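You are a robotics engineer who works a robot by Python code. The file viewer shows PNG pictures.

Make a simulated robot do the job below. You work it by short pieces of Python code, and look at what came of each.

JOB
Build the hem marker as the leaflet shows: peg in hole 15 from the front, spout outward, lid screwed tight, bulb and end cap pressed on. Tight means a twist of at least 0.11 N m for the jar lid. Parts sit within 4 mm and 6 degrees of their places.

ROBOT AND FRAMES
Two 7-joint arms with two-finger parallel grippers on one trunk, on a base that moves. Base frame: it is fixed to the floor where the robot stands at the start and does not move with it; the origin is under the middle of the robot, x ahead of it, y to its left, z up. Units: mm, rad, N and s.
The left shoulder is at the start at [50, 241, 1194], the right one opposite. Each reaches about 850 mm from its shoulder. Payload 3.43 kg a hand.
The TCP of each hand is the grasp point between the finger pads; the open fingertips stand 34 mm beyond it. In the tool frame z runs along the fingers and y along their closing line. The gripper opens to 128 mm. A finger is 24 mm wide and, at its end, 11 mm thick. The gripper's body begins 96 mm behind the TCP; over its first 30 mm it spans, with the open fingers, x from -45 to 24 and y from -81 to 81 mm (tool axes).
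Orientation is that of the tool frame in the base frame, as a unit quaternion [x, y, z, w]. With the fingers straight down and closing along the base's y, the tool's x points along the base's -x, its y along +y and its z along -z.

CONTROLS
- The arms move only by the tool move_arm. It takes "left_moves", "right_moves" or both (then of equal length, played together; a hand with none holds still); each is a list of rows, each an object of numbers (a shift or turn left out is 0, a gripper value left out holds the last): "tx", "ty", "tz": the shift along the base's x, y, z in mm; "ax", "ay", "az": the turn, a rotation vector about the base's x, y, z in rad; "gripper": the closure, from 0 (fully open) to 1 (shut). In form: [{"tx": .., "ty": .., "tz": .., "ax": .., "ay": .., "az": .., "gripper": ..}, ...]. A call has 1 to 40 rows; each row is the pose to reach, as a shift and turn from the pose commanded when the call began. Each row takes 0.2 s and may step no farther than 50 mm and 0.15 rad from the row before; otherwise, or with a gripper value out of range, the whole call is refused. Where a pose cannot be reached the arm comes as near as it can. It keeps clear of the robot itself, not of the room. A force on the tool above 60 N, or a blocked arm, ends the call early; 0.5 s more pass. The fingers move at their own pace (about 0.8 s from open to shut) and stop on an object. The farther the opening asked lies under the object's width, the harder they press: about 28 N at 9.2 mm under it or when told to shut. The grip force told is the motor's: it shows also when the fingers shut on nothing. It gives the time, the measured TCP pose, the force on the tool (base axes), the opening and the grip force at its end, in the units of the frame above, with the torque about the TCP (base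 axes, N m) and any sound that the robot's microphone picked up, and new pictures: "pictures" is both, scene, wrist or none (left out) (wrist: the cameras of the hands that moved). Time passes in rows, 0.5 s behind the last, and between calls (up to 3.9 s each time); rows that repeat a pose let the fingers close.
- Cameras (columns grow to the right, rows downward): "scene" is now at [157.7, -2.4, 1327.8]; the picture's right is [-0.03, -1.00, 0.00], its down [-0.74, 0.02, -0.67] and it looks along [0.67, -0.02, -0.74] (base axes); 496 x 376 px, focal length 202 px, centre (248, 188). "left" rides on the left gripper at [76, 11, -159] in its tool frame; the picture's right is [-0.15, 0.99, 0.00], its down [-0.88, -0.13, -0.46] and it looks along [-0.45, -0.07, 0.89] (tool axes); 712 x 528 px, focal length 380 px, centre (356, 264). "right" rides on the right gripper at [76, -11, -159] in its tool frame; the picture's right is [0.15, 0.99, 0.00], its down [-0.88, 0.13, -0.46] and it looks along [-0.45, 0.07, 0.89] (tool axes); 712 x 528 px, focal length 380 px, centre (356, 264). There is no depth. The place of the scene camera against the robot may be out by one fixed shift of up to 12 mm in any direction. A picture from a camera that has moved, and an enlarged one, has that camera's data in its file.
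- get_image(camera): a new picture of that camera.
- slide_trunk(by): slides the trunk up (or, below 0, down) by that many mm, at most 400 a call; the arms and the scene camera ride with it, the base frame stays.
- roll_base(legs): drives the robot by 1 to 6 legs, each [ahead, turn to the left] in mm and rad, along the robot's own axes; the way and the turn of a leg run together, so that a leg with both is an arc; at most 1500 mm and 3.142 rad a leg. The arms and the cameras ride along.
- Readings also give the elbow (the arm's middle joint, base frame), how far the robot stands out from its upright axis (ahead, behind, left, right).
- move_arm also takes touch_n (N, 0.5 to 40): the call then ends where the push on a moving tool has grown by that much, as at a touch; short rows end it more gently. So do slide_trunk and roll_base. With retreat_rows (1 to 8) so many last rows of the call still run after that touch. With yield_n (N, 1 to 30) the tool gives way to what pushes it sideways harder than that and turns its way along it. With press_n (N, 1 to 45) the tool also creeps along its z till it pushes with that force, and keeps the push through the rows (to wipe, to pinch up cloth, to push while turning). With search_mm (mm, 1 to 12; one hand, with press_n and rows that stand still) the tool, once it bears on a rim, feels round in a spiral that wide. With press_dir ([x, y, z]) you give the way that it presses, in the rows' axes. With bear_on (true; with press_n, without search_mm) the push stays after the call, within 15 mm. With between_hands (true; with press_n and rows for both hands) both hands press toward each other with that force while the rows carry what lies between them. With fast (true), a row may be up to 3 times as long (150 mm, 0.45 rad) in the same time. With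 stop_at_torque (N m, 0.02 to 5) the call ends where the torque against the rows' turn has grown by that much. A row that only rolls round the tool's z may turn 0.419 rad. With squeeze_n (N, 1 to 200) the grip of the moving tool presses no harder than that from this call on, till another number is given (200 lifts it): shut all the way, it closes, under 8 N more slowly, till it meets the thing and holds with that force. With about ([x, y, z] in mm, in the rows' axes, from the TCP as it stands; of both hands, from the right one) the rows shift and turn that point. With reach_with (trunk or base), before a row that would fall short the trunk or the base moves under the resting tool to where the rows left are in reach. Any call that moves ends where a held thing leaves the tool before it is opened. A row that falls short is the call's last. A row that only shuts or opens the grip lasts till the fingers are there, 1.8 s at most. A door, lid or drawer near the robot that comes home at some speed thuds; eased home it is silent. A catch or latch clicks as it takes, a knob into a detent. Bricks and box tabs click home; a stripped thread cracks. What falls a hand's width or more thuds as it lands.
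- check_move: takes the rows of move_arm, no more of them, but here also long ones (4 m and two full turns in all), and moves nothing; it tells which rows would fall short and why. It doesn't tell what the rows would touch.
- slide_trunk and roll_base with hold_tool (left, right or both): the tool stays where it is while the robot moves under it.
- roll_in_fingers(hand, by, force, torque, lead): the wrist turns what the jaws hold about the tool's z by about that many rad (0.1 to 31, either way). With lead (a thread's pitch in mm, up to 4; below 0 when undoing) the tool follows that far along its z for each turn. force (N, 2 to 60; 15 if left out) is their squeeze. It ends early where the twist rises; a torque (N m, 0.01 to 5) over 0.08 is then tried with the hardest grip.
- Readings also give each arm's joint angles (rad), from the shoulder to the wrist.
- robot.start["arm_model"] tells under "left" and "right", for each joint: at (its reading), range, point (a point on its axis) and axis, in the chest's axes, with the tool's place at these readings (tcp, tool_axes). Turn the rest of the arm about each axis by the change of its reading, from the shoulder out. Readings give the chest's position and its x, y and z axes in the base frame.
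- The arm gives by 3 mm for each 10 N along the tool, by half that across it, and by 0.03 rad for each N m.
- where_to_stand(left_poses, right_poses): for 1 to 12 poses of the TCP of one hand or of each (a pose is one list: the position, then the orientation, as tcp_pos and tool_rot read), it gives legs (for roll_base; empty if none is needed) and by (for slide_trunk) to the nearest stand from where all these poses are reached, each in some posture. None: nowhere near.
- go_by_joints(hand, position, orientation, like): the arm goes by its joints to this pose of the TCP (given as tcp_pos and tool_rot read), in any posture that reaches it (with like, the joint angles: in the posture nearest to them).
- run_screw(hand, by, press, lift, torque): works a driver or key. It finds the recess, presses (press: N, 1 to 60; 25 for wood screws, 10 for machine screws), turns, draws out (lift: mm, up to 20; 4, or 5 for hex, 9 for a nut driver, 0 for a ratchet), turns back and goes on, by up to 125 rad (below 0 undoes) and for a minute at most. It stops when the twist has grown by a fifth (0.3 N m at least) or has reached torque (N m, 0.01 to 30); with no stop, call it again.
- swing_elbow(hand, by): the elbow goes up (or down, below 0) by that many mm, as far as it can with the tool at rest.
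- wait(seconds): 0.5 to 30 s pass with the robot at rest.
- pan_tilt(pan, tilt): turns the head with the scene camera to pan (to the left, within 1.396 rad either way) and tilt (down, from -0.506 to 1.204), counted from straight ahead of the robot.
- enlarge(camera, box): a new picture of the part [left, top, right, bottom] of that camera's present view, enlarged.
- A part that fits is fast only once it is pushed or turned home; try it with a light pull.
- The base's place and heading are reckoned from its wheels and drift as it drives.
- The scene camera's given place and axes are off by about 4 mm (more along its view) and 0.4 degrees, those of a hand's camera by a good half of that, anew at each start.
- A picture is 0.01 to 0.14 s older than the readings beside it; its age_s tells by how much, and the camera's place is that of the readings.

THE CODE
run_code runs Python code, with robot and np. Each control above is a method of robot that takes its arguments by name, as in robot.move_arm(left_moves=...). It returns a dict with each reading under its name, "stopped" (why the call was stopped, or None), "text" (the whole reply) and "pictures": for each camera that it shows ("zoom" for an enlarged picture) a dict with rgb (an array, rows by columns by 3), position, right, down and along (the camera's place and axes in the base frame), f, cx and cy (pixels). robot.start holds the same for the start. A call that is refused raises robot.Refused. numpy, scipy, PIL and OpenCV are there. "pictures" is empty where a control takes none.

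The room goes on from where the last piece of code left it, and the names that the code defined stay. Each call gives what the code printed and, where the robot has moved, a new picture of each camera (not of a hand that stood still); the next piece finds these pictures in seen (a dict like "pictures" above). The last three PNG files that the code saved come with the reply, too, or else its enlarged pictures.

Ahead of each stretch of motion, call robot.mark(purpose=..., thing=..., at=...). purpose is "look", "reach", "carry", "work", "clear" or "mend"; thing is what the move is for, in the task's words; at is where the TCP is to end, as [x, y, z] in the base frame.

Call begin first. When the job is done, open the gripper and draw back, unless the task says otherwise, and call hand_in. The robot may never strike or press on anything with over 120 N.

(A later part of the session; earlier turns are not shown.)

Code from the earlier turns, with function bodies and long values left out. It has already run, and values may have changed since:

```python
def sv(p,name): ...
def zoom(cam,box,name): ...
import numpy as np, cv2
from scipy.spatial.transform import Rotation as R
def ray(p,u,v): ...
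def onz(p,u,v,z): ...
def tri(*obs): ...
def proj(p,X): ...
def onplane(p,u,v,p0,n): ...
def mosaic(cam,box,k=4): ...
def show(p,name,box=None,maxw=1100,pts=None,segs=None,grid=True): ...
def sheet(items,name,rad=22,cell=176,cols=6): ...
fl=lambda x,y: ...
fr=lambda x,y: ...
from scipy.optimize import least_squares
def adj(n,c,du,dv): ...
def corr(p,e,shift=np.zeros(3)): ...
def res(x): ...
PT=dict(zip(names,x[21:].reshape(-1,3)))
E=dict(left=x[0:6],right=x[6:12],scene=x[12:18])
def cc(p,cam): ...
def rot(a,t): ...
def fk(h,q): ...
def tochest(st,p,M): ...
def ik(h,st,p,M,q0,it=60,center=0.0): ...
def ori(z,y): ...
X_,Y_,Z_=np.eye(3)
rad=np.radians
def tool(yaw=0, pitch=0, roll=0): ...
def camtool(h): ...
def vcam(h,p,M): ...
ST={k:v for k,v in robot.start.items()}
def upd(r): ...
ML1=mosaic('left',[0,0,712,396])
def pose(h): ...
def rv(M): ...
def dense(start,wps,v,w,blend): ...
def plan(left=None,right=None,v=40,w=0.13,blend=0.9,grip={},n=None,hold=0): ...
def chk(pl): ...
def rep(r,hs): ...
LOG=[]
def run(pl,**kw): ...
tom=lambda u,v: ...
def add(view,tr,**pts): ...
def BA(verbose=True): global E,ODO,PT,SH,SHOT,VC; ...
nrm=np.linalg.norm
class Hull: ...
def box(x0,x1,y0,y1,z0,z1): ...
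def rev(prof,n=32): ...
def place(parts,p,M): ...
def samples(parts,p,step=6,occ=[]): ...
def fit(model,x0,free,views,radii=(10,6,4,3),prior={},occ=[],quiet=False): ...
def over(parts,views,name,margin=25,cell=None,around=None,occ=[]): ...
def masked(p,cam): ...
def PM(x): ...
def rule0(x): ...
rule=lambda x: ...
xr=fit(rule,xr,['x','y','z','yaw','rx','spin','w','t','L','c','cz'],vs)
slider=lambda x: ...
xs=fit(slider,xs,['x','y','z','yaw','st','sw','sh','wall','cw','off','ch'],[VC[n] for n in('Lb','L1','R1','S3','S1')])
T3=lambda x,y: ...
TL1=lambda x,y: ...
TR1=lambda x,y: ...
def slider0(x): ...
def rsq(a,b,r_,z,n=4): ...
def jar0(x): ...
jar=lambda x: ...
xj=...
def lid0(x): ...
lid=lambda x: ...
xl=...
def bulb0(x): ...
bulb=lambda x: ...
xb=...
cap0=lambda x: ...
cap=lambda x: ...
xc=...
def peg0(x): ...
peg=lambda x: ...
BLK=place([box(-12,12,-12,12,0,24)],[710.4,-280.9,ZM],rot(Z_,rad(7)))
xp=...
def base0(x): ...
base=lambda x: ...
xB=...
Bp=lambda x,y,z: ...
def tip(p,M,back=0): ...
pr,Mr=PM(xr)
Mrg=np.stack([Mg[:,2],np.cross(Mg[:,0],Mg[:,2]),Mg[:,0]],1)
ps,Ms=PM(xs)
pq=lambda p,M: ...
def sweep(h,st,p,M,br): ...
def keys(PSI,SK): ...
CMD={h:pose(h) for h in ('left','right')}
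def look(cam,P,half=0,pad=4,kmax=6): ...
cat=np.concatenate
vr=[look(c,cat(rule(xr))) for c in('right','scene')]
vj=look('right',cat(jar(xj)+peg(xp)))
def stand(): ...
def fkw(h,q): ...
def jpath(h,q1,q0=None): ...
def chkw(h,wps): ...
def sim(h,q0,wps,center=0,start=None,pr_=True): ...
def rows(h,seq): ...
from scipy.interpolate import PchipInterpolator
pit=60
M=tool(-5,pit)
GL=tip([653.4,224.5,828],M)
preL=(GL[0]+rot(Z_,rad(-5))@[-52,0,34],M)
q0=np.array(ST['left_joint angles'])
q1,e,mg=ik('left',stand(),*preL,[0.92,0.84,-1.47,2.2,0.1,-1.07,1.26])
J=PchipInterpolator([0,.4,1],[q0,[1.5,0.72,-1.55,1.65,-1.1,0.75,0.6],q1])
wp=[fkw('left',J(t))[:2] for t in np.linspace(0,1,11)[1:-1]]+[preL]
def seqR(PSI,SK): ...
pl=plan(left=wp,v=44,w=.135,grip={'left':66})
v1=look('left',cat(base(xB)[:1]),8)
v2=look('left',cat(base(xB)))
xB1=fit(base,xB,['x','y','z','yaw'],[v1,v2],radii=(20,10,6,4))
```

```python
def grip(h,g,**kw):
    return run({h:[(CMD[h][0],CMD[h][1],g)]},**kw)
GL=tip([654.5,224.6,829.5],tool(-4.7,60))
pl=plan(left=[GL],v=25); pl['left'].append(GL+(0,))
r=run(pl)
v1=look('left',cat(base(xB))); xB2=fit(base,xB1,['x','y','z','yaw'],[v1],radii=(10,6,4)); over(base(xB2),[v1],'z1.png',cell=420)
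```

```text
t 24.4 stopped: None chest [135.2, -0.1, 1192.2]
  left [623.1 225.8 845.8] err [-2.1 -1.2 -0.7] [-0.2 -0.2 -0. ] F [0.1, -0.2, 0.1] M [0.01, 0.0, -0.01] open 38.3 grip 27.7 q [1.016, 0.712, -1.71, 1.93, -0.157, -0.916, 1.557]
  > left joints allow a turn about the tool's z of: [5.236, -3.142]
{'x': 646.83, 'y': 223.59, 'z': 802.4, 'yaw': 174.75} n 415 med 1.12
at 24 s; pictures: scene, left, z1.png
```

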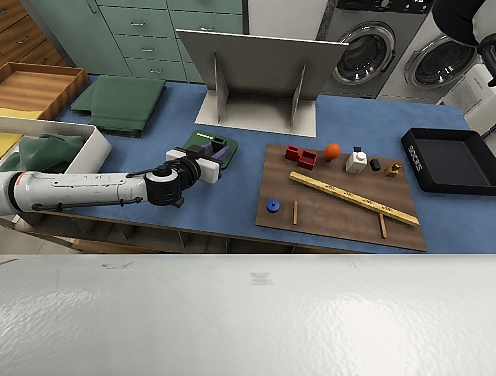

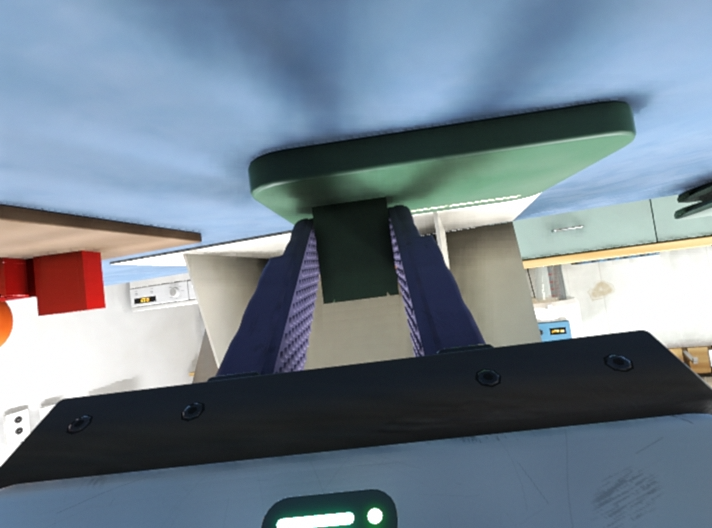

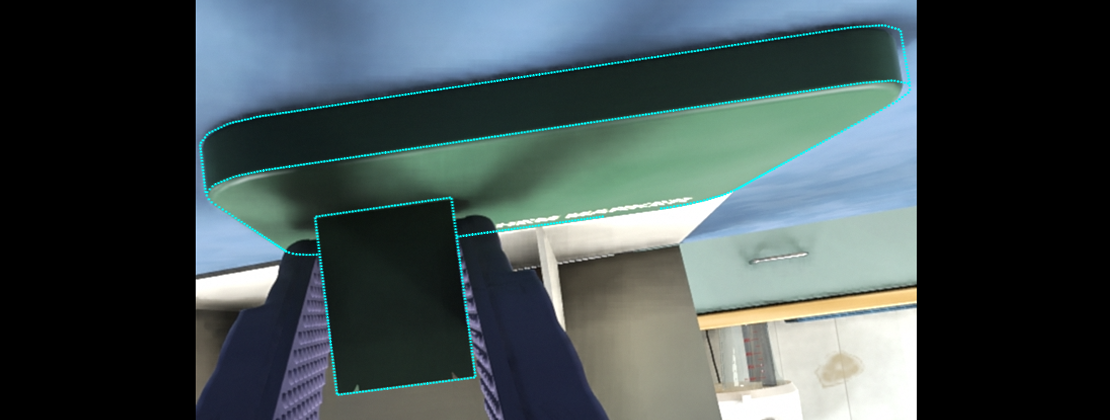

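```python
PSI=86; SK=np.array([505,162,800.5]); SK0=np.array([649.3,225,800.5]); YAW0=175.3
def mv(P,c_from,c_to,dyaw): Rz=rot(Z_,rad(dyaw)); return Rz@(P[0]-c_from)+c_to,Rz@P[1]
HL=mv(GL,SK0,SK,PSI-YAW0)
robot.mark(purpose='carry',thing='hem marker base',at=HL[0].round().tolist())
r=run(plan(left=[(GL[0]+[0,0,8],None)],n=2),touch_n=25)
v1=look('left',cat(base(xB))); xB3=fit(base,{**xB2,'z':xB2['z']+6,'rx':0,'ry':0},['x','y','z','yaw','rx','ry'],[v1],radii=(15,10,6,4))
```

```text
t 25.3 stopped: None chest [137.7, 0.7, 1193.5]
  left [624.9 227.8 847.9] err [-0.3  0.8 -6.6] [-0.8  0.6 -0.1] F [0.6, 0.0, -16.5] M [-0.33, 0.29, -0.13] open 38.3 grip 27.8 q [1.045, 0.719, -1.731, 1.939, -0.129, -0.909, 1.564]
  > left joints allow a turn about the tool's z of: [5.236, -2.967]
{'x': 649.17, 'y': 223.86, 'z': 809.5, 'yaw': 175.81, 'rx': -0.81, 'ry': 0.43} n 102 med 0.33
at 25 s; pictures: scene, 176_zoom.png
```

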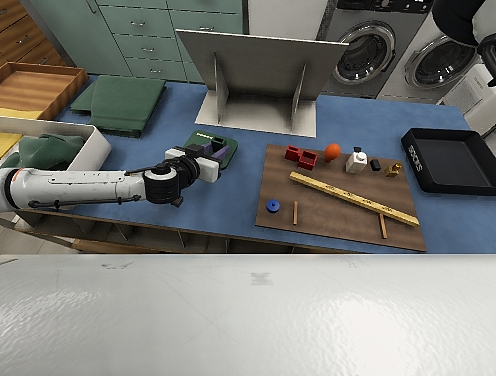

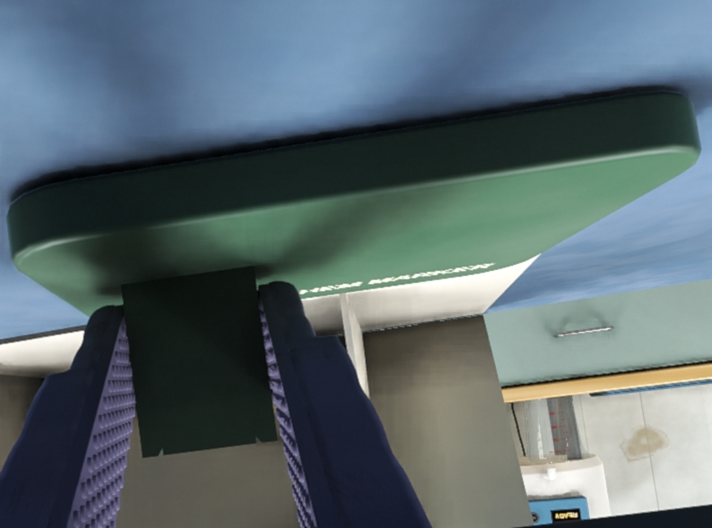

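```python
xB3=fit(base,{**xB2,'x':648.6,'y':225.5,'z':xB2['z']+2,'rx':0,'ry':0},['x','y','z','yaw','rx','ry'],[v1],radii=(15,10,6,4))
mid=mv(GL,SK0,np.array([590,200,810.5]),-42)
pl=plan(left=[mid,(HL[0]+[0,0,10],HL[1])],v=25,w=.11); chk(pl); print(len(pl['left']))
for p,M_,g in pl['left'][::3]+pl['left'][-1:]:
    Rz=M_@GL[1].T; V=(base(xB)[1]-GL[0])@Rz.T+p; ml=(V-PT['matNL'])@np.array([-.12,.993,0]); lf=(np.array([749,359,0])-V)@np.array([.992,.123,0]); print(p.round(),'to mat',ml.min().round(),'to leaflet foot',lf.min().round())
```

```text
{'x': 648.82, 'y': 223.73, 'z': 802.36, 'yaw': 175.27, 'rx': -0.71, 'ry': 0.21} n 429 med 0.53
every row is in reach
16
[622. 226. 855.] to mat 90.0 to leaflet foot 37.0
[601. 223. 855.] to mat 74.0 to leaflet foot 38.0
[578. 218. 856.] to mat 61.0 to leaflet foot 51.0
[552. 208. 856.] to mat 48.0 to leaflet foot 79.0
[526. 195. 856.] to mat 42.0 to leaflet foot 120.0
[507. 186. 856.] to mat 18.0 to leaflet foot 142.0
[507. 186. 856.] to mat 18.0 to leaflet foot 142.0
at 25 s; pictures: scene
```

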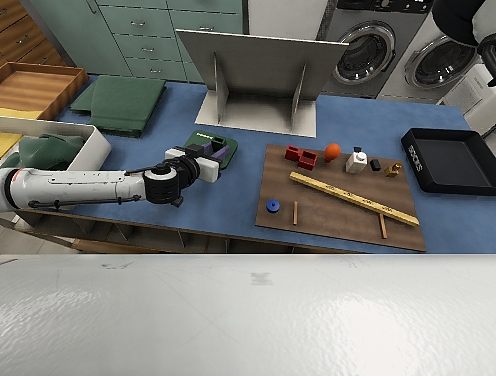

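```python
pl=plan(left=[mid,(HL[0]+[0,0,10],HL[1])],v=25,w=.11); pl['left']+=[(HL[0]+[0,0,4],HL[1],None),(HL[0],HL[1],None)]
r=run(pl)
xB4={**xB,'x':SK[0],'y':SK[1],'z':801,'yaw':PSI,'rx':0,'ry':0}
v1=look('left',cat(base(xB4))); v2=look('scene',cat(base(xB4)))
xa=fit(base,xB4,['x','y','z','yaw','rx','ry'],[v1],radii=(15,10,6,4)); xb_=fit(base,{**xB4,'z':799.4},['x','y','yaw'],[v2],radii=(10,6,4))
over(base(xb_),[v2],'z1.png')
```

```text
t 29.3 stopped: None chest [137.2, 0.5, 1193.5]
  left [505.8 188.3 845.8] err [-0.9  2.1 -0.7] [ 0.1  0.1 -0.1] F [-1.5, 1.1, -16.5] M [0.35, 0.41, 0.0] open 38.3 grip 28.1 q [1.391, 0.707, -2.063, 1.44, -0.318, 0.937, 1.152]
  > left joints allow a turn about the tool's z of: [4.538, -2.094]
{'x': 503.03, 'y': 160.82, 'z': 802.4, 'yaw': 86.22, 'rx': 0.1, 'ry': 0.19} n 420 med 0.79
{'x': 504.96, 'y': 161.93, 'yaw': 86.1} n 310 med 0.91
at 29 s; pictures: scene, left, z1.png
```

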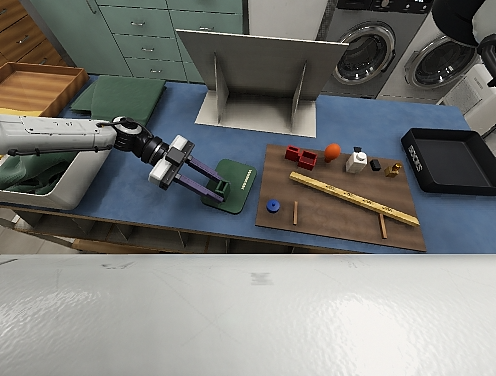

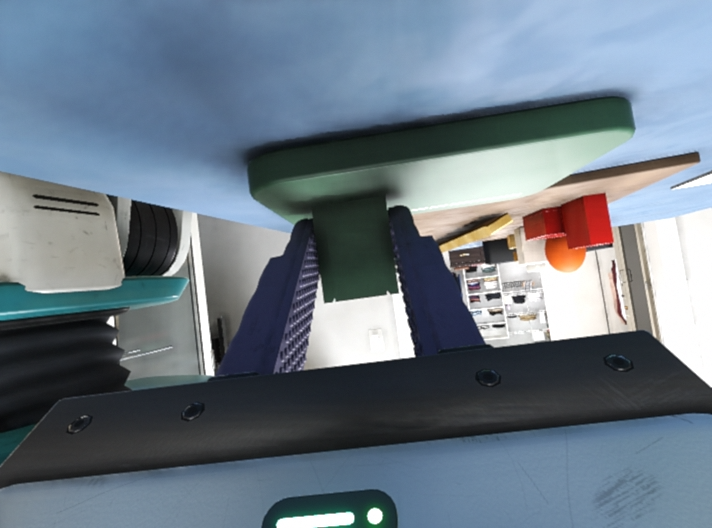

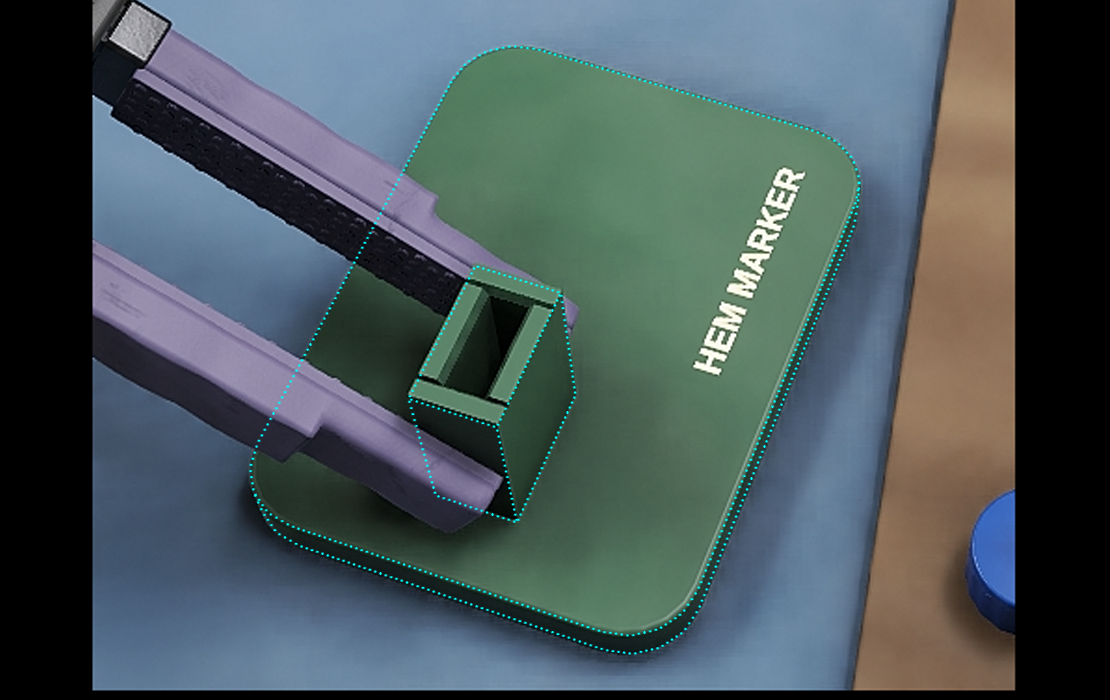

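```python
r=run(plan(left=[(HL[0]+[0,0,-3.5],None)],n=1,hold=1))
```

```text
t 29.7 stopped: None chest [135.4, 0.9, 1194.2]
  left [505.  187.7 845.8] err [-1.7  1.5  2.8] [ 0.  -0.2  0. ] F [-2.4, 1.8, -8.9] M [0.54, 0.33, -0.06] open 38.3 grip 28.1 q [1.388, 0.709, -2.061, 1.436, -0.318, 0.937, 1.147]
  > left joints allow a turn about the tool's z of: [4.538, -2.094]
at 30 s; pictures: scene
```

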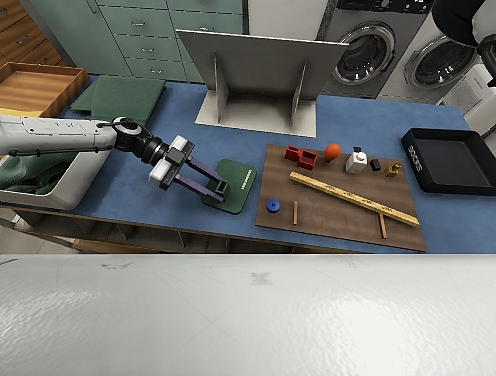

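```python
xr.update(x=563.2,y=-335.2); pr,Mr=PM(xr)
MB=rot(Z_,rad(PSI)); Bp=lambda x,y,z:SK+MB@np.array([x,y,z],float); up=lambda P,d:(P[0]+[0,0,d],P[1])
Mg=Mr@rot(Z_,rad(-3.5)); Mrg=np.stack([-Mg[:,2],np.cross(Mg[:,0],-Mg[:,2]),Mg[:,0]],1); print(Mrg)
g=tip(pr+Mr[:,2]*140,Mrg); preR=tip(pr+Mr[:,2]*140,Mrg,110); pg=tip([710,-281,836],tool(40))
for seed in([1.79,0.98,-1.93,1.49,-1.15,1.64,2.5],[1.79,0.98,-1.93,1.49,1.99,-1.64,-.67]):
    q_,e,mg=ik('right',stand(),*preR,seed); print(q_.round(2),e)
    sim('right',q_,[g,up(g,40),tip(Bp(-30,0,225),tool(PSI,90)),tip(Bp(0,0,152),tool(PSI,90)),tip(Bp(-50,-10,152),tool(PSI,90)),up(pg,50),pg,up(pg,50),tip(Bp(-50,0,150),tool(PSI,90)),tip(Bp(-10,0,150),tool(PSI,90))])
print(chkw('right',[preR,g,up(g,40),tip(Bp(-30,0,225),tool(PSI,90))]))
for P in([800,-330,1000],[830,-330,1000],[830,-260,1000],[800,-420,1000]): print(P,chkw('right',[(P,tool(60))]),sim('right',ST['right_joint angles'],[(P,tool(60))],pr_=False).round(2))
```

```text
[[-0.165 -0.92  -0.355]
 [-0.986  0.155  0.057]
 [ 0.002  0.359 -0.933]]
[ 1.77  1.   -1.93  1.51 -1.16  1.61  2.48] 0.19763655257584664
   0 [ 1.59  1.01 -2.01  1.62 -1.25  1.36  2.52] err 0.0 margin 0.45 elbow [ 492. -411. 1190.]
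   1 [ 1.67  1.04 -1.98  1.66 -1.23  1.44  2.54] err 0.0 margin 0.46 elbow [ 486. -419. 1204.]
   2 [ 0.54  0.99 -1.08  2.25 -0.54  0.1   1.45] err 0.1 margin 0.25 elbow [ 417. -430. 1041.]
   3 [ 0.37  0.79 -1.03  2.03 -0.6   0.2   1.3 ] err 0.0 margin 0.31 elbow [ 396. -392.  983.]
   4 [ 0.21  0.91 -0.85  2.06 -0.53  0.33  1.25] err 0.0 margin 0.45 elbow [ 368. -428.  998.]
   5 [ 2.04  1.06 -2.36  1.54 -1.32  1.22  2.98] err 30.9 margin 0.02 elbow [ 468. -429. 1256.]
   6 [ 2.02  0.97 -2.55  1.5  -1.23  1.01  2.98] err 20.1 margin 0.02 elbow [ 486. -408. 1261.]
   7 [ 2.15  0.99 -2.55  1.54 -1.21  1.13  2.98] err 17.3 margin 0.02 elbow [ 472. -417. 1279.]
   8 [ 0.24  0.93 -0.93  2.08 -0.38  0.3   1.09] err 20.8 margin 0.02 elbow [ 372. -432. 1006.]
   9 [ 0.37  0.83 -1.05  2.04 -0.43  0.21  1.14] err 0.0 margin 0.45 elbow [ 396. -401.  991.]
[ 1.77  1.   -1.94  1.51  1.98 -1.61 -0.67] 0.19437904201208414
   0 [ 1.6   1.01 -2.01  1.62  1.89 -1.36 -0.63] err 0.0 margin 0.45 elbow [ 492. -411. 1190.]
   1 [ 1.68  1.04 -1.99  1.66  1.91 -1.44 -0.6 ] err 0.0 margin 0.56 elbow [ 486. -419. 1204.]
   2 [ 0.54  0.99 -1.08  2.25  2.61 -0.1  -1.69] err 0.1 margin 0.25 elbow [ 417. -430. 1042.]
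   3 [ 0.37  0.79 -1.03  2.03  2.54 -0.2  -1.84] err 0.0 margin 0.28 elbow [ 396. -393.  983.]
   4 [ 0.21  0.91 -0.85  2.06  2.61 -0.33 -1.89] err 0.0 margin 0.25 elbow [ 368. -428.  999.]
   5 [ 1.77  1.15 -1.96  1.54  1.66 -1.37 -0.05] err 0.3 margin 0.25 elbow [ 463. -442. 1216.]
   6 [ 1.67  1.12 -2.    1.5   1.64 -1.24 -0.05] err 0.0 margin 0.57 elbow [ 470. -436. 1202.]
   7 [ 1.77  1.15 -1.96  1.54  1.66 -1.36 -0.05] err 0.0 margin 0.58 elbow [ 463. -442. 1216.]
   8 [ 0.2   0.91 -0.87  2.08  2.64 -0.31 -1.94] err 0.2 margin 0.2 elbow [ 365. -430.  999.]
   9 [ 0.34  0.82 -1.01  2.04  2.59 -0.22 -1.89] err 0.0 margin 0.25 elbow [ 390. -400.  986.]
right hand would fall short: row 4 (row 4: the arm would meet the robot's body; short by 215.0 mm and 1.065 rad; another posture of the arm reaches the last pose
[800, -330, 1000] every row is in reach [1.65 0.02 1.55 0.93 1.52 1.63 1.42]
[830, -330, 1000] every row is in reach [1.65 0.16 1.56 0.63 1.53 1.63 1.58]
[830, -260, 1000] every row is in reach [ 1.64 -0.01  1.55  0.74  1.54  1.64  1.64]
[800, -420, 1000] every row is in reach [1.66 0.29 1.57 0.69 1.5  1.62 1.39]
at 30 s; pictures: scene
```

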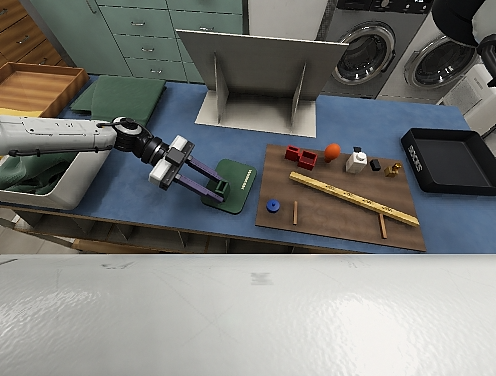

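```python
preR=tip(pr+Mr[:,2]*140,Mrg,135)
robot.mark(purpose='reach',thing='rule (post)',at=g[0].round().tolist())
def gbj(h,P,like):
    r=upd(robot.go_by_joints(hand=h,position=[float(v) for v in P[0]],orientation=pq(*P)[3:],like=[float(v) for v in like])); CMD[h]=(np.array(P[0],float),P[1]); rep(r,['left','right']); return r
for seed in([1.79,0.98,-1.93,1.49,1.99,-1.64,-.67],[1.79,0.98,-1.93,1.49,-1.15,1.64,2.5]):
    q_,e,mg=ik('right',stand(),*preR,seed)
    try: r=gbj('right',preR,q_); break
    except robot.Refused as ex: print('refused',ex)
```

```text
t 41.2 stopped: None chest [135.1, 0.1, 1193.5]
  left [505.  187.8 845.8] err [-1.7  1.6  2.8] [-0.2 -0.2 -0. ] F [-0.3, 0.5, -4.6] M [0.32, 0.26, 0.03] open 38.3 grip 27.4 q [1.382, 0.71, -2.054, 1.436, -0.319, 0.941, 1.148]
  right [ 645.4 -205.9  973.4] err [-0.9  0.9 -0.5] [-0.1  0.1  0.1] F [-0.2, 0.0, -1.4] M [-0.02, 0.02, 0.01] open 128.1 grip 0.1 q [1.838, 0.972, -1.962, 1.466, 2.023, -1.655, -0.686]
at 41 s; pictures: scene, right
```

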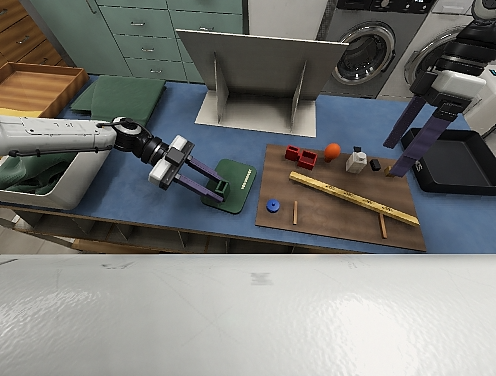

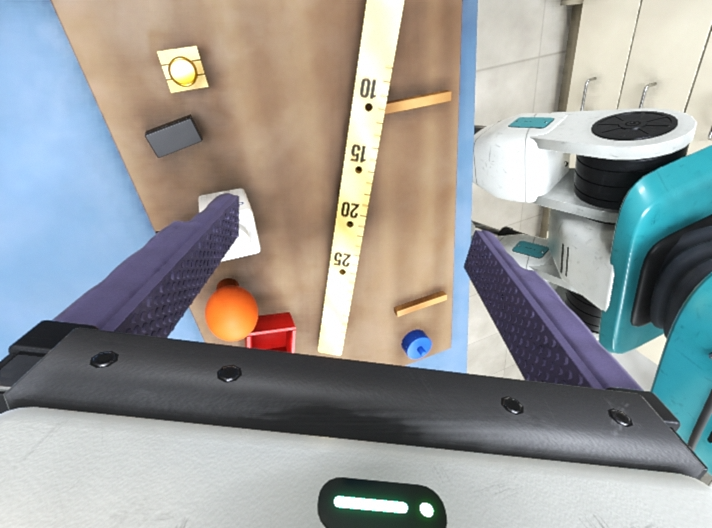

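```python
vA=look('right',[pr+Mr[:,2]*60,pr+Mr[:,2]*180],15); vB=look('right',[pr+Mr[:,2]*180,pr+Mr[:,2]*340],15)
xr1=fit(rule,xr,['x','y','z','yaw','spin'],[vA,vB],radii=(14,8,4,3)); xr2=fit(rule,xr,['x','y','z','yaw','spin'],[vA,vB,vr[0]],radii=(14,8,4,3))
sv(vA,'z1.png')
FA=robot.enlarge(camera='right',box=[175,172,293,260])['pictures']['zoom']; FB=robot.enlarge(camera='right',box=[420,205,538,293])['pictures']['zoom']
sv(FA,'z2.png'); sv(FB,'z3.png')
vpeg0=look('right',cat(peg(xp)+cap(xc)))
```

```text
{'x': 560.36, 'y': -332.9, 'z': 817.62, 'yaw': -0.06, 'spin': 25.93} n 537 med 0.24
{'x': 562.08, 'y': -335.59, 'z': 822.7, 'yaw': -0.1, 'spin': 25.99} n 766 med 0.48
at 41 s; pictures: z1.png, z2.png, z3.png
```

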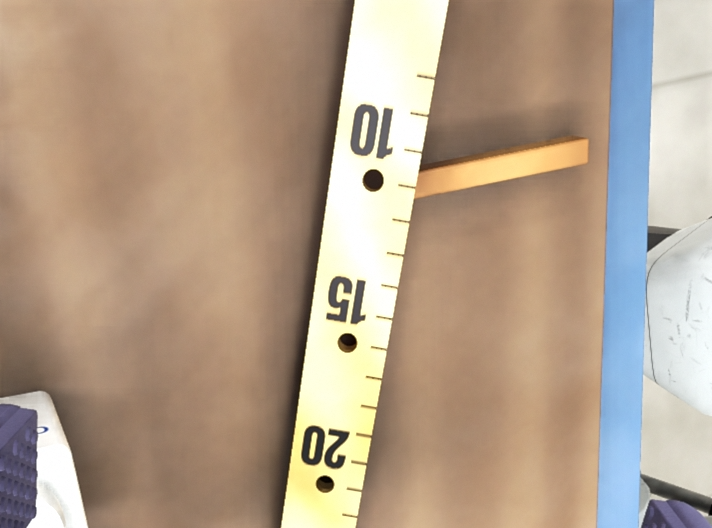

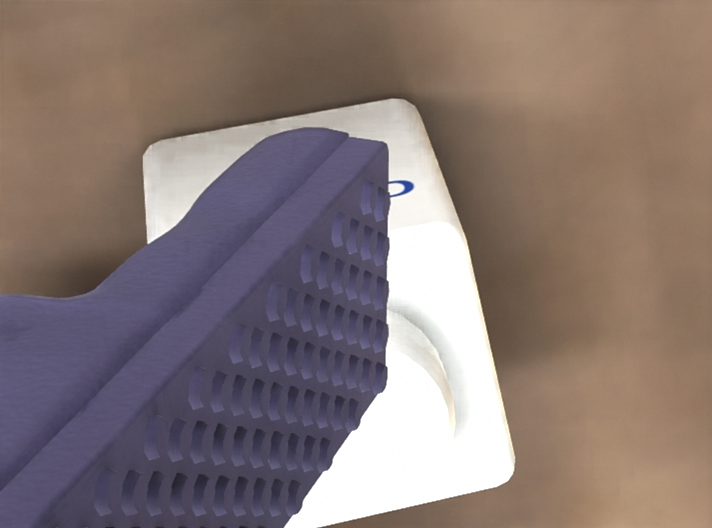

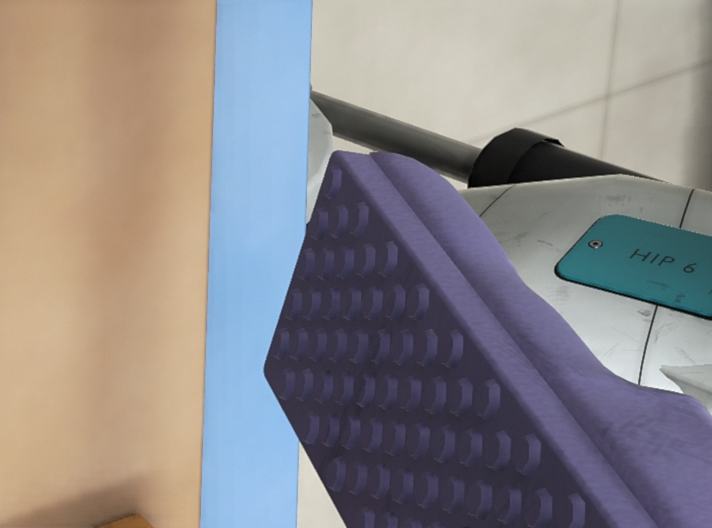

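```python
def nomcam(h):
    s=1 if h=='left' else -1; Rz=rot(Z_,s*rad(8.48)); a=rad(27.1)
    return Rz@[77.1,0,-158.8],Rz@np.array([[0,-np.cos(a),-np.sin(a)],[1,0,0],[0,-np.sin(a),np.cos(a)]])
print(nomcam('right'))
def intool(p,h,P=None):
    c,A=nomcam(h)
    if P is not None: c=P[0]+P[1]@c; A=P[1]@A
    q=dict(p); q.update(position=c,right=A[:,0],down=A[:,1],along=A[:,2]); return corr(q,E[h])
for v in(vA,vr[0],vj):
    t,M_=v['tcp']; print(M_.T@(v['raw']['position']-t),np.degrees(rv(M_.T@np.stack([v['raw'][k] for k in('right','down','along')],1)@nomcam('right')[1].T)))
for p,u,v in((FA,387,142),(FA,386,390),(FB,333,150),(FB,263,371)): print(onz(intool(p,'right'),u,v,34))
print('left'); 
for u,v in((1620+546/2,590+380/2),(1620+549/2,590+700/2),(791/.84615,700+186/.84615),(831/.84615,700+313/.84615)): print(onz(intool(ML1,'left'),u,v,34))
fit(rule,xr,['x','y','z','yaw','spin'],[intool(v,'right',CMD['right']) for v in(vA,vB)],radii=(14,8,4,3));
```

```text
(array([  76.257,  -11.369, -158.8  ]), array([[ 0.147, -0.88 , -0.451],
       [ 0.989,  0.131,  0.067],
       [ 0.   , -0.456,  0.89 ]]))
[  76.325  -12.609 -157.946] [ 0.048 -0.19  -0.027]
[  76.565  -10.772 -157.7  ] [ 0.012  0.057 -0.045]
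[  76.565  -10.772 -157.7  ] [ 0.012  0.057 -0.045]
[  9.859 -62.262  34.   ]
[-13.869 -62.048  34.   ]
[ 9.853 65.734 34.   ]
[-13.155  65.755  34.   ]
left
[10.592 64.096 34.   ]
[-12.105  64.051  34.   ]
[ 10.577 -64.393  34.   ]
[-12.56  -64.486  34.   ]
{'x': 559.99, 'y': -334.59, 'z': 818.91, 'yaw': -0.13, 'spin': 25.7} n 362 med 0.24
at 41 s; pictures: none, as the robot has not moved
```

```python
FO={'right':[(FA,(387,142),(11.7,-64,34)),(FA,(386,390),(-11.7,-64,34)),(FB,(333,150),(11.5,64,34)),(FB,(263,371),(-11.5,64,34))],
    'left':[(ML1,(1893,780),(11.4,64,34)),(ML1,(1894.5,940),(-11.4,64,34)),(ML1,(791/.84615,700+186/.84615),(11.5,-64,34)),(ML1,(831/.84615,700+313/.84615),(-11.5,-64,34))]}
E0={k:v.copy() for k,v in E.items()}
for h in FO:
    def f(e):
        E[h]=e; return np.r_[cat([(proj(intool(p,h),X)-uv)/2 for p,uv,X in FO[h]]),(e-E0[h])/[1.5,1.5,1.2,.002,.002,.001]]
    s=least_squares(f,E0[h],x_scale='jac'); E[h]=s.x; print(h,s.x[:3],s.x[3:]*1000,s.fun.round(1))
def rc(v,P=None):
    q=dict(v); q.update({k:(cc(v['raw'],v['cam']) if P is None else intool(v,v['cam'],P))[k] for k in('position','right','down','along')}); return q
xr1=fit(rule,xr,['x','y','z','yaw','spin'],[rc(vA),rc(vB)],radii=(14,8,4,3))
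xr2=fit(rule,xr,['x','y','z','yaw','spin'],[rc(v,v['cmd']) for v in(vA,vB)],radii=(14,8,4,3))
for x_ in(xr,xr1,xr2): p_,M_=PM(x_); print(p_+M_[:,2]*140)
```

```text
right [-0.605 -2.114 -2.326] [ 0.639  1.648 -2.279] [ 0.4  0.3 -0.7 -1.5  0.   0.6  0.1  0.5 -0.9 -1.1 -0.8  0.3 -0.4  0.8]
left [ 0.157 -1.756  0.837] [2.224 3.348 4.414] [-0.1  0.   0.1  0.6 -0.1 -0.3  0.2 -0.4  0.  -0.5  0.3  0.2 -0.   0.3]
{'x': 561.45, 'y': -334.95, 'z': 816.69, 'yaw': -0.14, 'spin': 25.53} n 357 med 0.19
{'x': 561.16, 'y': -336.86, 'z': 818.23, 'yaw': -0.2, 'spin': 25.58} n 362 med 0.24
[ 586.33  -197.124  816.161]
[ 585.016 -196.95   816.384]
[ 584.873 -198.878  817.932]
at 41 s; pictures: none, as the robot has not moved
```

```python
pr,Mr=PM(xr1); Mg=Mr@rot(Z_,rad(-2.5)); Mrg=np.stack([-Mg[:,2],np.cross(Mg[:,0],-Mg[:,2]),Mg[:,0]],1); CG=np.array([585.2,-197.3,816.4])
pl=plan(right=[tip(CG,Mrg,12)],v=28,grip={'right':36}); print(len(pl['right']))
r=run(pl)
vA2=look('right',[pr+Mr[:,2]*80,pr+Mr[:,2]*250],15)
xr3=fit(rule,xr1,['x','y','z','yaw'],[vA2],radii=(14,8,4,3)); p_,M_=PM(xr3); print(p_+M_[:,2]*140, 'in tool',pose('right')[1].T@(p_+M_[:,2]*140-pose('right')[0]))
sv(vA2,'z1.png'); sv(look('left',CG,30),'z2.png')
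```

```text
6
t 42.8 stopped: None chest [135.9, 0.6, 1194.0]
  right [ 603.2 -200.   858.5] err [ 0.3  0.2 -0.2] [0.1 0.2 0.1] F [0.7, 0.1, 0.5] M [0.02, 0.01, 0.0] open 36.4 grip 0.0 q [1.62, 0.993, -2.018, 1.569, 1.944, -1.398, -0.661]
  > right joints allow a turn about the tool's z of: [3.665, -2.269]
{'x': 548.8, 'y': -333.26, 'z': 792.32, 'yaw': -2.17} n 64 med 0.97
[ 577.229 -196.18   792.023] in tool [ 0.491 -2.032 71.442]
at 43 s; pictures: scene, right, z1.png, z2.png
```

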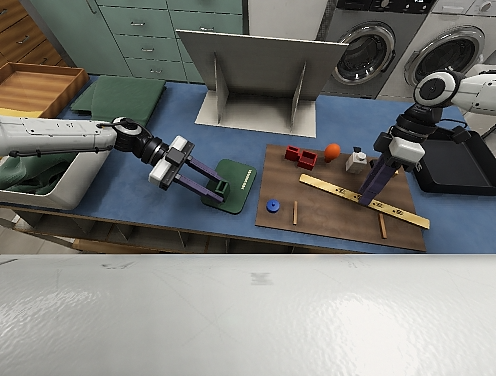

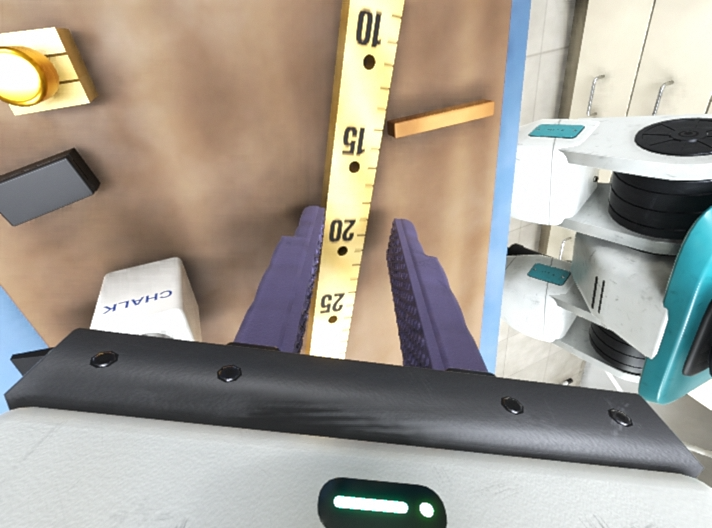

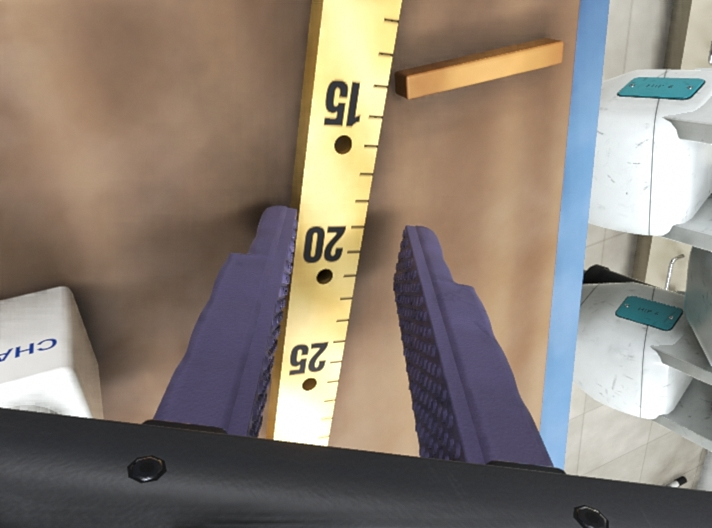

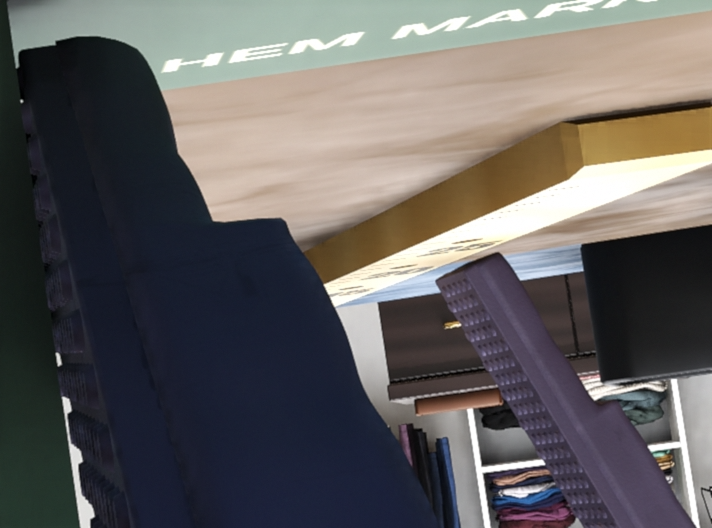

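```python
print(LOG[-1]['text'])
hs=[onz(vA2,u,v,815.5) for u,v in((343,144.5),(324.5,276),(309,383.5))]; print(hs,nrm(hs[2]-hs[0]))
d=(hs[2]-hs[0])/nrm(hs[2]-hs[0]); p=hs[0]-d*138-[0,0,5]
xr4={**xr,'M0':np.stack([-Z_,np.cross(d,-Z_),d],1),'x':p[0],'y':p[1],'z':p[2],'yaw':0,'rx':0,'spin':0}
vS=look('scene',cat(rule(xr4))); vA3=look('right',[p+d*70,p+d*160],15); vL=look('left',p+d*340,30)
xr5=fit(rule,xr4,['x','y','yaw'],[vS]); xr6=fit(rule,xr4,['x','yaw'],[vA3,vA2],radii=(4,3))
over(rule(xr6),[vS,vA3,vL],'z1.png')
vall=look('scene',[PT['matNL'],PT['matFR'],PT['matNR'],PT['matFL']]); over(jar(xj)+bulb(xb)+cap(xc)+peg(xp)+lid(xl)+slider(xs),[vall],'z2.png',occ=BLK)
```

```text
t: 42.8
left_tcp_pos: [505.0, 187.8, 845.8]
left_tool_rot: [0.633, 0.589, -0.366, 0.343]
left_ft_force: [0.5, -0.3, -5.2]
left_moment: [0.28, 0.26, -0.02]
left_opening: 38.3
left_grip_force: 28.8
left_joint angles: [1.381, 0.709, -2.053, 1.433, -0.319, 0.941, 1.147]
left_elbow: [298.9, 494.0, 1138.6]
right_tcp_pos: [603.2, -200.0, 858.5]
right_tool_rot: [-0.632, 0.748, 0.153, -0.13]
right_ft_force: [0.7, 0.1, 0.5]
right_moment: [0.02, 0.01, 0.0]
right_opening: 36.4
right_grip_force: 0.0
right_joint angles: [1.62, 0.993, -2.018, 1.569, 1.944, -1.398, -0.661]
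right_elbow: [497.8, -407.2, 1195.1]
right joints allow a turn about the tool's z of: [3.665, -2.269]
trunk travel left (down, up): [-365.0, 37.0]
robot x, y, heading: [135.7, 1.6, 0.274]
stands out: [533.0, 280.0, 502.0, 560.0]
chest position: [135.9, 0.6, 1194.0]
chest axes: [[0.9615, 0.2747, -0.0004], [-0.2747, 0.9615, 0.0001], [0.0004, 0.0001, 1.0]]
head pan, tilt: [-0.002, 1.052]
stops so far: 1
[array([ 586.53 , -231.623,  815.5  ]), array([ 594.402, -182.693,  815.5  ]), array([ 602.441, -133.787,  815.5  ])] 99.12148862864989
{'x': 568.22, 'y': -367.41, 'yaw': 0.23} n 253 med 0.24
{'x': 564.24, 'yaw': 0.04} n 472 med 0.28
at 43 s; pictures: z1.png, z2.png
```

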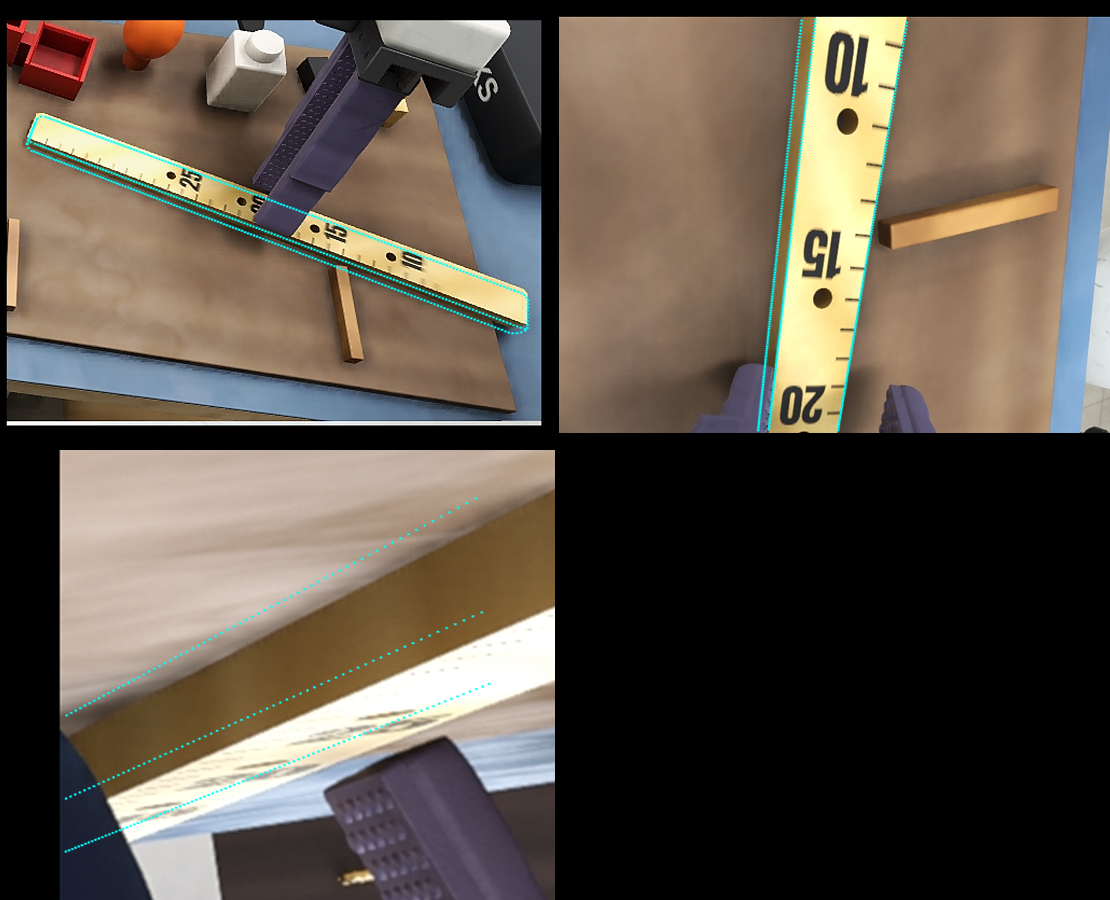

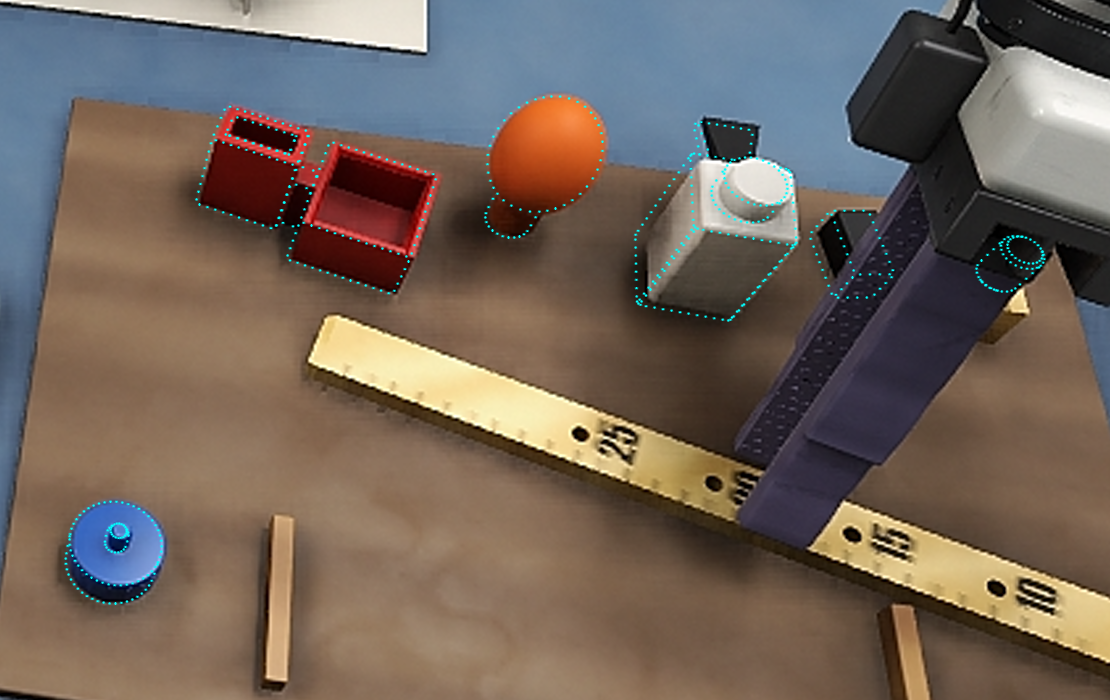

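```python
xr7={**xr6,'x':565.6}; pr,Mr=PM(xr7); Mrg=np.stack([-Mr[:,2],np.cross(Mr[:,0],-Mr[:,2]),Mr[:,0]],1)
CG=pr+Mr[:,2]*155; CG[2]=807.0; g=tip(CG,Mrg)
robot.mark(purpose='reach',thing='rule (post)',at=g[0].round().tolist())
print(chkw('right',[up(g,16),g,up(g,40),tip(Bp(-30,0,240),tool(PSI,90)),tip(Bp(4,0,235),tool(PSI,90)),tip(Bp(4,0,160),tool(PSI,90))]))
pl=plan(right=[up(g,17),g],v=9,w=.13,blend=.5,grip={'right':40}); print([tuple((p+M_[:,2]*34).round()) for p,M_,_ in pl['right']]); pl['right'].append(g+(0,))
r=run(pl)
vA2=look('right',[pr+Mr[:,2]*80,pr+Mr[:,2]*250],15); sv(vA2,'z1.png'); sv(look('left',CG,30),'z2.png')
```

```text
every row is in reach
[(np.float64(590.0), np.float64(-200.0), np.float64(827.0)), (np.float64(590.0), np.float64(-204.0), np.float64(826.0)), (np.float64(590.0), np.float64(-209.0), np.float64(825.0)), (np.float64(590.0), np.float64(-214.0), np.float64(823.0)), (np.float64(590.0), np.float64(-215.0), np.float64(817.0)), (np.float64(590.0), np.float64(-215.0), np.float64(810.0)), (np.float64(590.0), np.float64(-215.0), np.float64(807.0))]
t 45.2 stopped: None chest [135.7, 0.7, 1194.5]
  right [ 591.7 -213.5  842.6] err [1.3 1.3 1.6] [-0.1  0.1 -0.1] F [-0.4, -0.6, 4.1] M [0.05, 0.04, 0.05] open 25.0 grip 27.9 q [1.686, 1.189, -2.108, 2.012, 1.419, -1.166, -0.286]
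  > right joints allow a turn about the tool's z of: [3.316, -2.618]
at 45 s; pictures: scene, right, z1.png, z2.png
```

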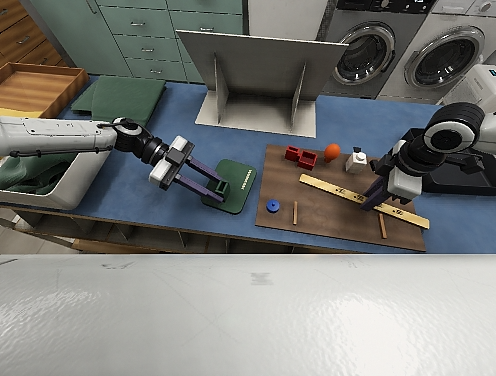

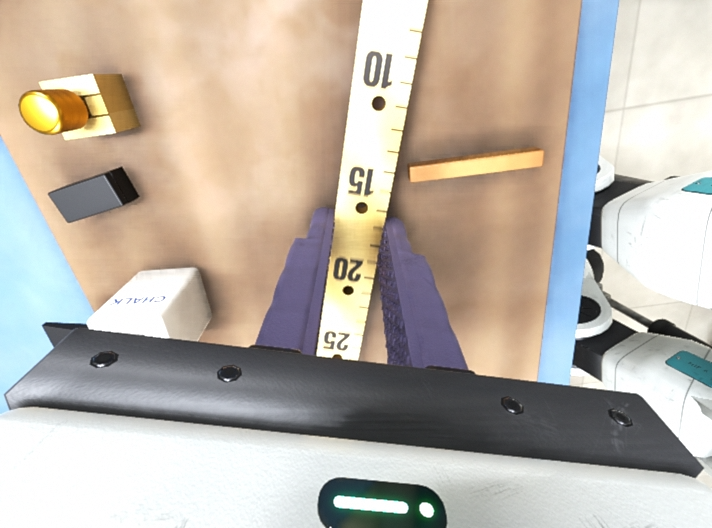

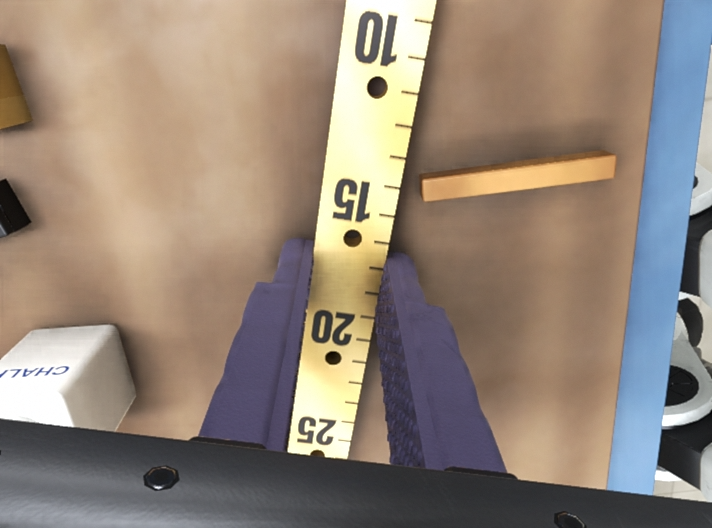

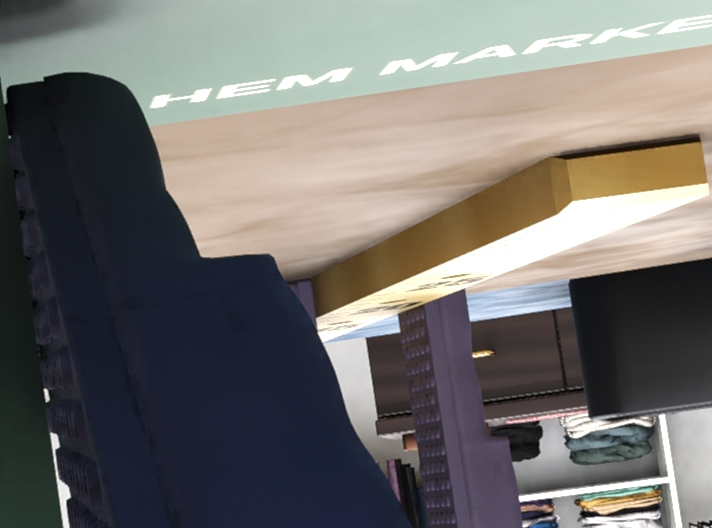

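```python
vpeg1=look('right',cat(peg(xp)+cap(xc)))
def holefit(v,uvs,zs,P0):
    f=lambda e:np.r_[cat([proj(v,P0[0]+e[:3]+R.from_rotvec(e[3:]).as_matrix()@P0[1]@[-5,0,z])-uv for uv,z in zip(uvs,zs)]),e[3:]/.01]
    s=least_squares(f,np.zeros(6),x_scale='jac'); print(s.x[:3],np.degrees(s.x[3:]),s.fun.round(1)); return P0[0]+s.x[:3],R.from_rotvec(s.x[3:]).as_matrix()@P0[1]
RT=(np.array([155,0,30.]),np.stack([Z_,Y_,-X_],1)); RT1=holefit(intool(vA2,'right'),[(377,87),(352.5,238),(333,358)],[88,138,188],RT); print(RT1[0]+RT1[1][:,2]*155)
def tcp_for(objP,inT): M=objP[1]@inT[1].T; return np.array(objP[0])-M@inT[0],M
SK=np.array([504.5,161.8,802.]); ov=tcp_for((Bp(0,0,62+9),MB),RT)
robot.mark(purpose='carry',thing='rule (post) into the base socket',at=tcp_for((Bp(0,0,12),MB),RT)[0].round().tolist())
pl=plan(right=[up(g,45),tcp_for((Bp(-25,0,92),MB),RT),tcp_for((Bp(0,0,88),MB),RT),ov],v=36,w=.12); chk(pl)
print([tuple((p+M_@RT[0]).round().tolist()) for p,M_,_ in pl['right']])
r=run(pl)
```

```text
[ 0.295 -0.371  1.924] [ 0.    -0.026 -0.136] [ 0.1 -0.  -0.   0.1 -0.1 -0.1  0.  -0.  -0.2]
[ 0.295 -0.003 31.853]
every row is in reach
[(566.0, -368.0, 825.0), (564.0, -362.0, 844.0), (561.0, -344.0, 851.0), (556.0, -315.0, 846.0), (551.0, -283.0, 842.0), (546.0, -251.0, 839.0), (542.0, -216.0, 836.0), (537.0, -180.0, 836.0), (533.0, -143.0, 837.0), (529.0, -105.0, 839.0), (525.0, -65.0, 844.0), (520.0, -25.0, 850.0), (516.0, 16.0, 858.0), (512.0, 57.0, 868.0), (507.0, 98.0, 880.0), (504.0, 136.0, 888.0), (504.0, 160.0, 885.0), (504.0, 162.0, 873.0)]
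t 49.4 stopped: None chest [135.9, 0.7, 1194.5]
  right [ 504.3  134.2 1028.3] err [1.9 2.3 0.3] [-0.3 -0.2 -0.1] F [-1.0, 0.2, -0.9] M [-0.04, 0.01, 0.03] open 25.0 grip 28.0 q [0.73, 0.895, -1.262, 2.203, 1.981, 0.009, -1.037]
  > right joints allow a turn about the tool's z of: [4.887, -6.283]
at 49 s; pictures: scene, right, 226_zoom.png
```

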